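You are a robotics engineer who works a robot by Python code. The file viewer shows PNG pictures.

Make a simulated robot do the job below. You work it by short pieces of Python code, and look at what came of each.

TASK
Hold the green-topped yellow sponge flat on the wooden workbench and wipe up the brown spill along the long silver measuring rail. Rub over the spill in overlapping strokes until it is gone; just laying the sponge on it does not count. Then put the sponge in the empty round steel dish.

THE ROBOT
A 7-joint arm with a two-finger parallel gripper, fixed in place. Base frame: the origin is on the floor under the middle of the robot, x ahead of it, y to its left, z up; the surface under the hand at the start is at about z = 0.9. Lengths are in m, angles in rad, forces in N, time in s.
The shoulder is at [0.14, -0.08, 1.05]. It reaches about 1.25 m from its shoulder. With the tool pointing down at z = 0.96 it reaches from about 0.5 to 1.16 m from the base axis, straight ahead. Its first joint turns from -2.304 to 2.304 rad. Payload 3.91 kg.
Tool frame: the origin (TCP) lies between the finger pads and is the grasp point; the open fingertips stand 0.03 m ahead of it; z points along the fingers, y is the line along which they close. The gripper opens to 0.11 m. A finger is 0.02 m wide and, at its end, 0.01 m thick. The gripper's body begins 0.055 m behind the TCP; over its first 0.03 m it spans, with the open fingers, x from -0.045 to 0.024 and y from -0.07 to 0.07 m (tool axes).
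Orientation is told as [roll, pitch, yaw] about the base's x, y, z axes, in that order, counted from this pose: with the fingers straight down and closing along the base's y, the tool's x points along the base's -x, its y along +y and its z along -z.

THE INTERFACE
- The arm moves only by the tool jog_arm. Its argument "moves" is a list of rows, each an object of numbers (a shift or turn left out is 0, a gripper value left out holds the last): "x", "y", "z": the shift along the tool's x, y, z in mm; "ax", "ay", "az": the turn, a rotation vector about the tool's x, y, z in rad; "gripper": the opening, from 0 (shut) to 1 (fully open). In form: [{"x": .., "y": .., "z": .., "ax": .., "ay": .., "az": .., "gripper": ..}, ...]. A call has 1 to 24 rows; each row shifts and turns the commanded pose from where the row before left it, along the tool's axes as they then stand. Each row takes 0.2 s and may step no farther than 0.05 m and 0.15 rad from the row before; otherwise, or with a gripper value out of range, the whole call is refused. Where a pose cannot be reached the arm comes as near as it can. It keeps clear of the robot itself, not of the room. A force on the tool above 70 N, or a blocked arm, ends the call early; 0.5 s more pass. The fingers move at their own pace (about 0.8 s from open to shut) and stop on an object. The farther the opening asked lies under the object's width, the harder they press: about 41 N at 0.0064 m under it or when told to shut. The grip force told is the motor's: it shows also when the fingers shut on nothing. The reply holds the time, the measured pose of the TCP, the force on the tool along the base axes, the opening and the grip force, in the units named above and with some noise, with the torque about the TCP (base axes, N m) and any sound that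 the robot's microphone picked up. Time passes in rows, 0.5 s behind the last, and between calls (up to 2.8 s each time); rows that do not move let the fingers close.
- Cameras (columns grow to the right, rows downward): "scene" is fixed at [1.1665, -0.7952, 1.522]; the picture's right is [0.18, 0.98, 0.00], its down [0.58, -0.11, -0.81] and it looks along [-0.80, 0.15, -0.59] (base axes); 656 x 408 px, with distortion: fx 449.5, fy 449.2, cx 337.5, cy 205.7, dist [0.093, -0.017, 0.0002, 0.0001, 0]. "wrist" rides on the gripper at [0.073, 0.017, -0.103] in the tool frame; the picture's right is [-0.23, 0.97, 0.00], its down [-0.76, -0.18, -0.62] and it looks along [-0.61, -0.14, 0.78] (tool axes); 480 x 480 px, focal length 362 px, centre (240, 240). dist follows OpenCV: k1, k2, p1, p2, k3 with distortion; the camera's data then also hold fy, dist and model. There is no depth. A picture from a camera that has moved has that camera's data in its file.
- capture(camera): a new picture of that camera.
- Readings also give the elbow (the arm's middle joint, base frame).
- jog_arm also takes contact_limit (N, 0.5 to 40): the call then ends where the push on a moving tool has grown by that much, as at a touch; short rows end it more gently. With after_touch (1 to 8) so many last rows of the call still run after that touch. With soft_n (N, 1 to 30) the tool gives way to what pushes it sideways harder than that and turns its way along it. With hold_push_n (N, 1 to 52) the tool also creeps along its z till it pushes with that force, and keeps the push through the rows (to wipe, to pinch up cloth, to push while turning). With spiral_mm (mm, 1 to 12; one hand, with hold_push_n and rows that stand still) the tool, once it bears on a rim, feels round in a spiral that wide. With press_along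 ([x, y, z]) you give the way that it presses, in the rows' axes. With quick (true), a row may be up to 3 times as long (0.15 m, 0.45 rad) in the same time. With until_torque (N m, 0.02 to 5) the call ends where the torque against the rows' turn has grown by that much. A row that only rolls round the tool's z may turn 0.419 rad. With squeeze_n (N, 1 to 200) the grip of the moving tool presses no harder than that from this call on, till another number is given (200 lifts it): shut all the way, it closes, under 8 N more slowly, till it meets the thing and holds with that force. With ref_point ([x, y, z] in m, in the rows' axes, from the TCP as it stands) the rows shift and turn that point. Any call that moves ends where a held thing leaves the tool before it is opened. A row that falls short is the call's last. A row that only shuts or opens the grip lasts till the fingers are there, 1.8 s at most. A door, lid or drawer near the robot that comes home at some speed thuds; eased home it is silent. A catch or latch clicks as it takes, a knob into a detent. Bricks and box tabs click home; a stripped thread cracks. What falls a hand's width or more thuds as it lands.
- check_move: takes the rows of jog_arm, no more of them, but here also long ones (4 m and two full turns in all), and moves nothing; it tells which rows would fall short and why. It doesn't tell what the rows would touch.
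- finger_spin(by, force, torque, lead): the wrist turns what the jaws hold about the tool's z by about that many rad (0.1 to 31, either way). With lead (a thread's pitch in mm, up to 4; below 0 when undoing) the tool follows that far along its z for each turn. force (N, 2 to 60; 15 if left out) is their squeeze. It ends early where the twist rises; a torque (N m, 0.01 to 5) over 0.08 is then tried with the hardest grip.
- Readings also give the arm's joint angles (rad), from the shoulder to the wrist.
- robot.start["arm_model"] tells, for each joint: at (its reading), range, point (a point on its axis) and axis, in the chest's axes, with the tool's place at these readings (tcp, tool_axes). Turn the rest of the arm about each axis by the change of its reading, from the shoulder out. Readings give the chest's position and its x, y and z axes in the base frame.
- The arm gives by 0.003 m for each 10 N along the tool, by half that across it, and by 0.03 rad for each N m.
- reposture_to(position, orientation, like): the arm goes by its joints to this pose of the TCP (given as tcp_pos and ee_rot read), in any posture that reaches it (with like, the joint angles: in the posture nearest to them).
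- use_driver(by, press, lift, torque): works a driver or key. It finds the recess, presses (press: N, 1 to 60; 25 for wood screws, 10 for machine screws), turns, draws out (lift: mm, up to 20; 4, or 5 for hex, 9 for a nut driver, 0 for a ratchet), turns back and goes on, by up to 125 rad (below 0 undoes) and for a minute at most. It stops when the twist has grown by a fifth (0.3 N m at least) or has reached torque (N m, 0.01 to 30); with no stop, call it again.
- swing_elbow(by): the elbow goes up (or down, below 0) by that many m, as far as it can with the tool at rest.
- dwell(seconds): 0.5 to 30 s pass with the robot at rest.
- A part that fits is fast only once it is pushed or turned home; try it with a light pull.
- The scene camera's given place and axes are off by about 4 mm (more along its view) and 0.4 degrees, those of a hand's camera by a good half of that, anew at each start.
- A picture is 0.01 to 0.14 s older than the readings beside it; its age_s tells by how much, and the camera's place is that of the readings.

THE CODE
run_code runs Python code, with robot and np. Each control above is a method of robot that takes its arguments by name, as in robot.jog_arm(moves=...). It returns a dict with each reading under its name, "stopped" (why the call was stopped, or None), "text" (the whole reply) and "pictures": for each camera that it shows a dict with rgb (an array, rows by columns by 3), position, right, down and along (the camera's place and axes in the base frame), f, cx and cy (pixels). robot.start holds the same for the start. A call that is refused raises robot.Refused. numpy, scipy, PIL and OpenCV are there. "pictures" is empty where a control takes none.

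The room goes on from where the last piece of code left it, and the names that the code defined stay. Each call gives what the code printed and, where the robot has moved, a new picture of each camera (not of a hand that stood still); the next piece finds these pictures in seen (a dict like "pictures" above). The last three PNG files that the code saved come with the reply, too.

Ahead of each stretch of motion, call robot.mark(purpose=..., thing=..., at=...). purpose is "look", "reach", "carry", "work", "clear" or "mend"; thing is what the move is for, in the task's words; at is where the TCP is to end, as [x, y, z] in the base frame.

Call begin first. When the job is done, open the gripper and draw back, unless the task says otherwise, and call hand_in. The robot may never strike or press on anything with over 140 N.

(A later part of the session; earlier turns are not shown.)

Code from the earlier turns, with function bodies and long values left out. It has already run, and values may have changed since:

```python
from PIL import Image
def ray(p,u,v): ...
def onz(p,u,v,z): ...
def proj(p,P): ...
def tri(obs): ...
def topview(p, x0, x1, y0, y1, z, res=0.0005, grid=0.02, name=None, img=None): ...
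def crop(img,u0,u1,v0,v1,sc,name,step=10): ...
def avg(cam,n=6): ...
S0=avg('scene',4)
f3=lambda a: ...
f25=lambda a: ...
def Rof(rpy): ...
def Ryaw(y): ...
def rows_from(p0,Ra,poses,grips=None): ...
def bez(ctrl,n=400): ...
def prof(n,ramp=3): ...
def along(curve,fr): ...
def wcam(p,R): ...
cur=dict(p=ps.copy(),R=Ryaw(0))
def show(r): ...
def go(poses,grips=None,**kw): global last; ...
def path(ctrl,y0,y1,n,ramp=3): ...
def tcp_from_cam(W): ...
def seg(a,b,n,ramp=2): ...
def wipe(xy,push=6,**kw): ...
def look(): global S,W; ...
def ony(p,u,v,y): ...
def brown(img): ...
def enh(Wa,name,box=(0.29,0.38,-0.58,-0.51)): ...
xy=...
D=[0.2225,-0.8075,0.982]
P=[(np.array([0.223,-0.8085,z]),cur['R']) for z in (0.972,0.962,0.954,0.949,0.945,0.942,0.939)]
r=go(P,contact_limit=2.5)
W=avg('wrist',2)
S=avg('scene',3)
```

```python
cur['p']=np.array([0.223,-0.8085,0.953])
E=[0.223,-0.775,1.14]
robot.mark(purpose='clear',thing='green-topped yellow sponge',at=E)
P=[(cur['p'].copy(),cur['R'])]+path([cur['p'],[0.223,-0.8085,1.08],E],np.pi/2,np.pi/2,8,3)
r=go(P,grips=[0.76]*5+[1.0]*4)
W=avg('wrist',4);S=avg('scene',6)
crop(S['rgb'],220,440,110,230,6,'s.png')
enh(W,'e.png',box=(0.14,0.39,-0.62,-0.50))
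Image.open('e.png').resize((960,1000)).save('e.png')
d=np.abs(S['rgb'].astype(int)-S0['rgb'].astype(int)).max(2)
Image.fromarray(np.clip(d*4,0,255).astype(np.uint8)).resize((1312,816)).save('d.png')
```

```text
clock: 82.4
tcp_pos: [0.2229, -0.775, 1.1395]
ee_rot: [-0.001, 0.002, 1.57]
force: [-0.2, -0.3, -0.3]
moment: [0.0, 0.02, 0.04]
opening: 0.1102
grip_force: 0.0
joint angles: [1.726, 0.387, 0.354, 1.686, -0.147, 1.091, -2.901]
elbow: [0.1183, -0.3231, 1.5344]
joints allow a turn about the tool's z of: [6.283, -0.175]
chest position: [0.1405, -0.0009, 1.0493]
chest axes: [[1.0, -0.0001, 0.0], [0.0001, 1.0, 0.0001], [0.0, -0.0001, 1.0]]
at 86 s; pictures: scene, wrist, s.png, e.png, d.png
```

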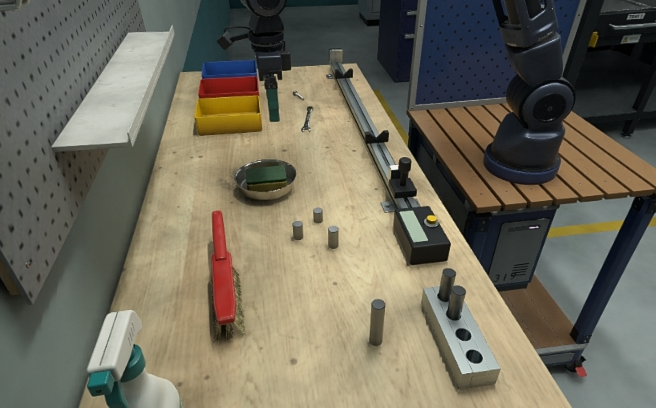

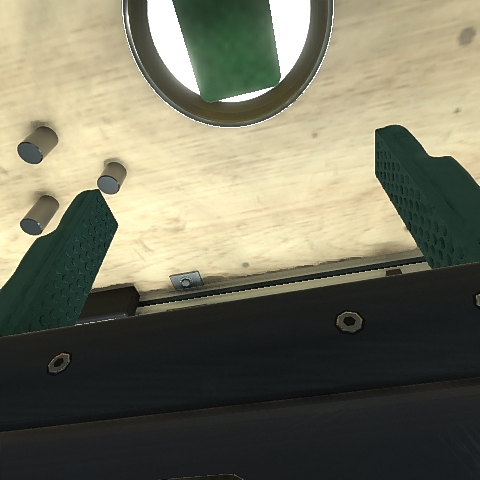

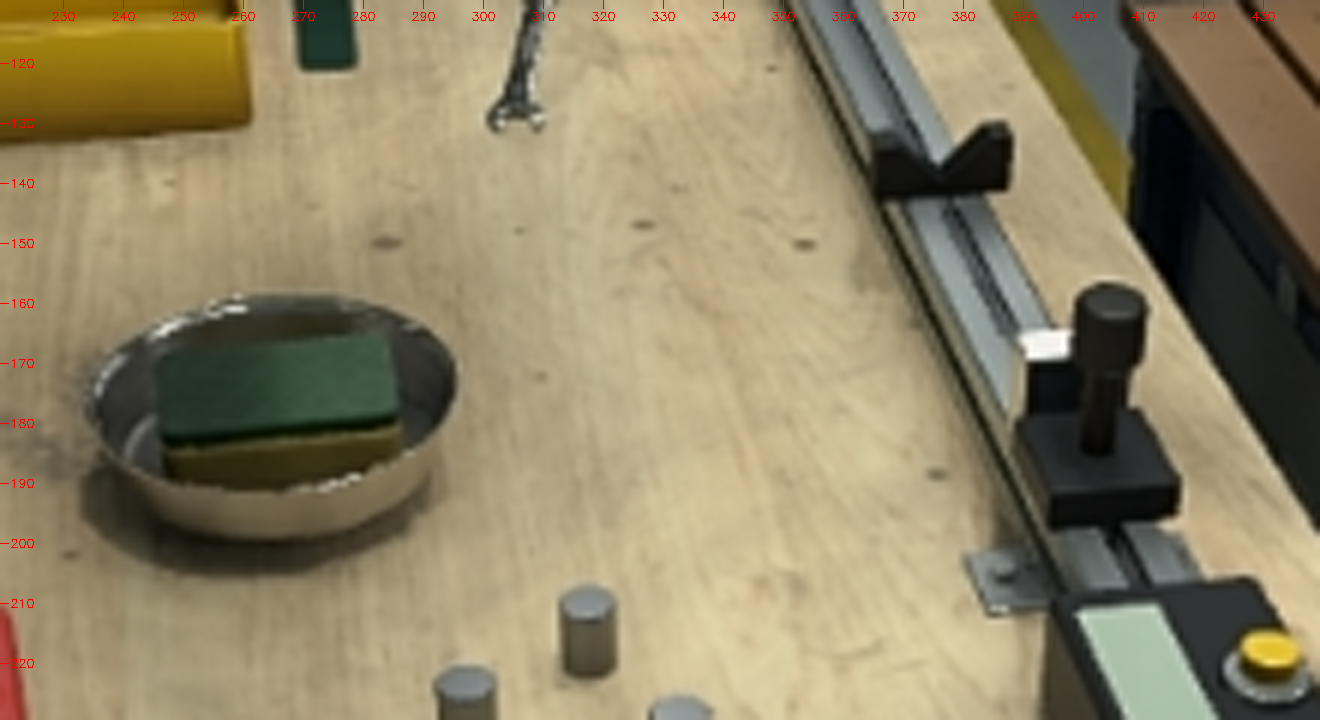

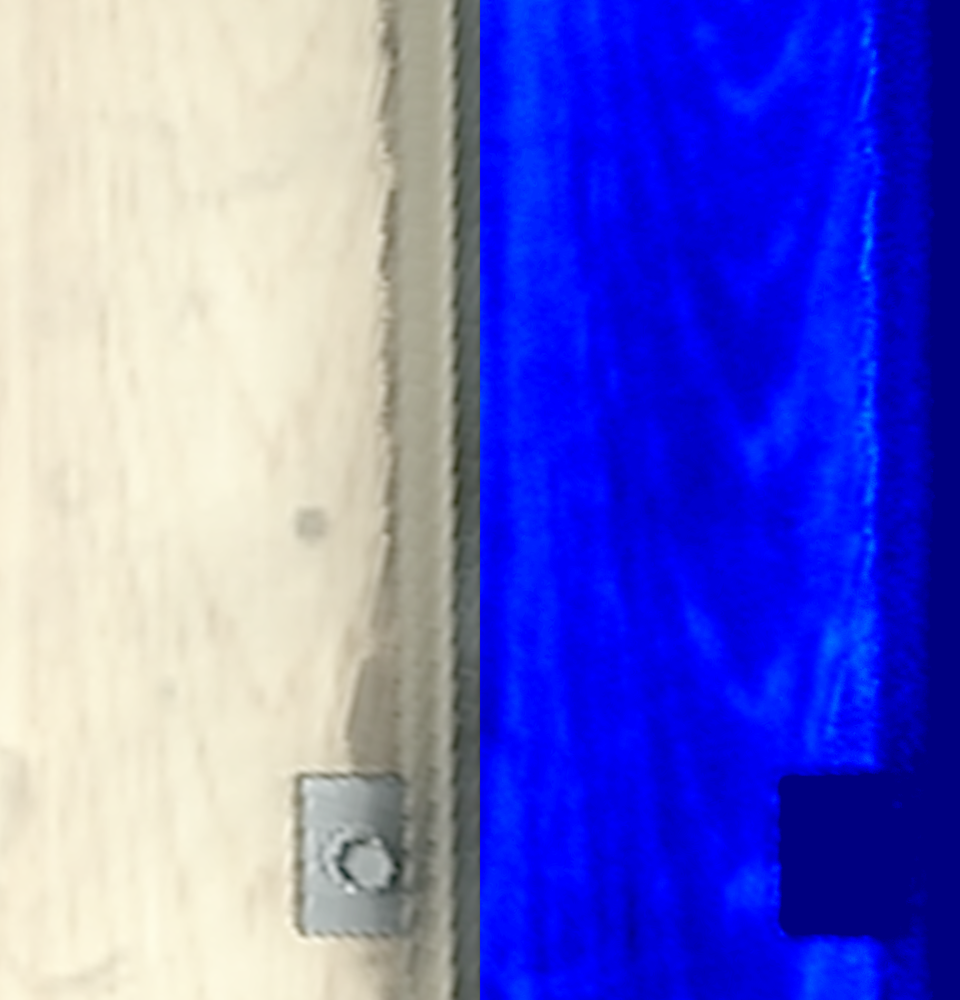

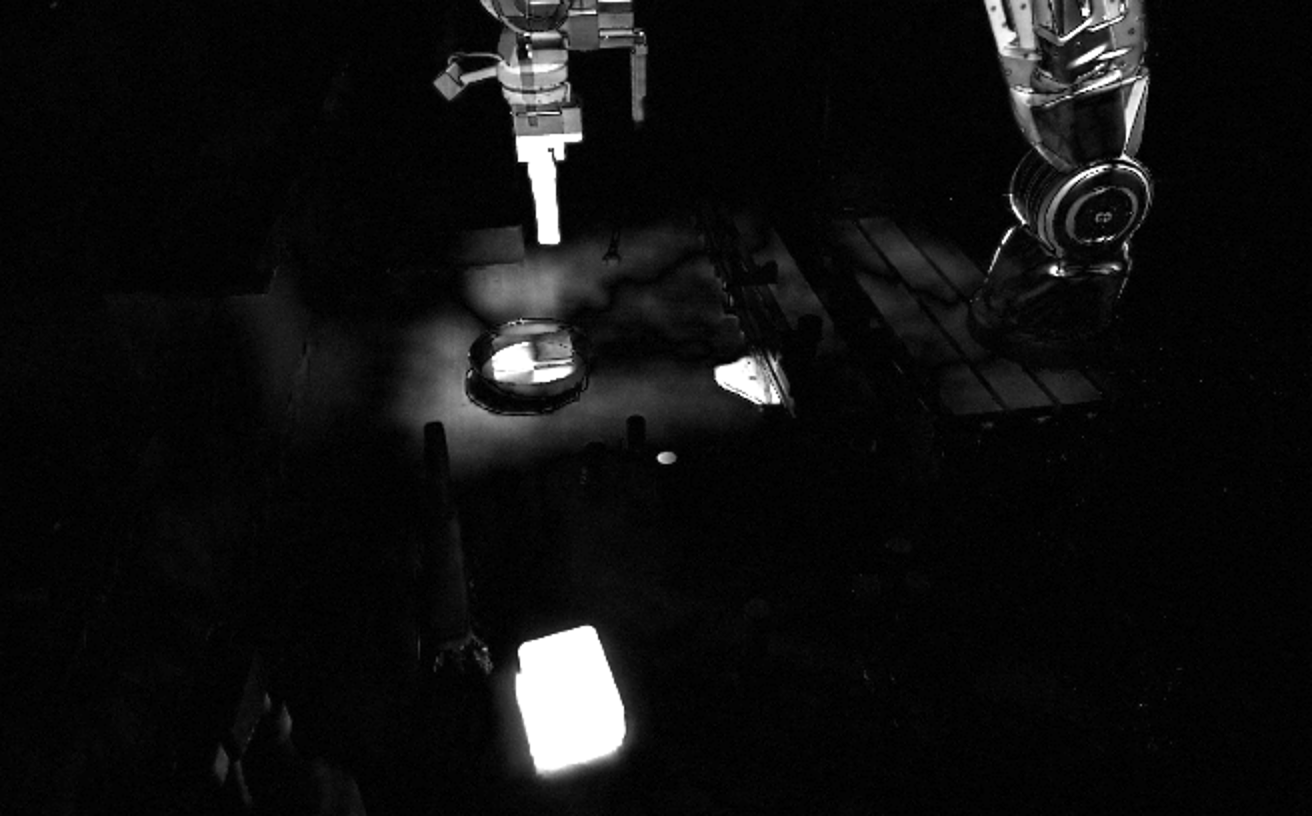

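Request:
hand_in()

```text
Handed in.
```

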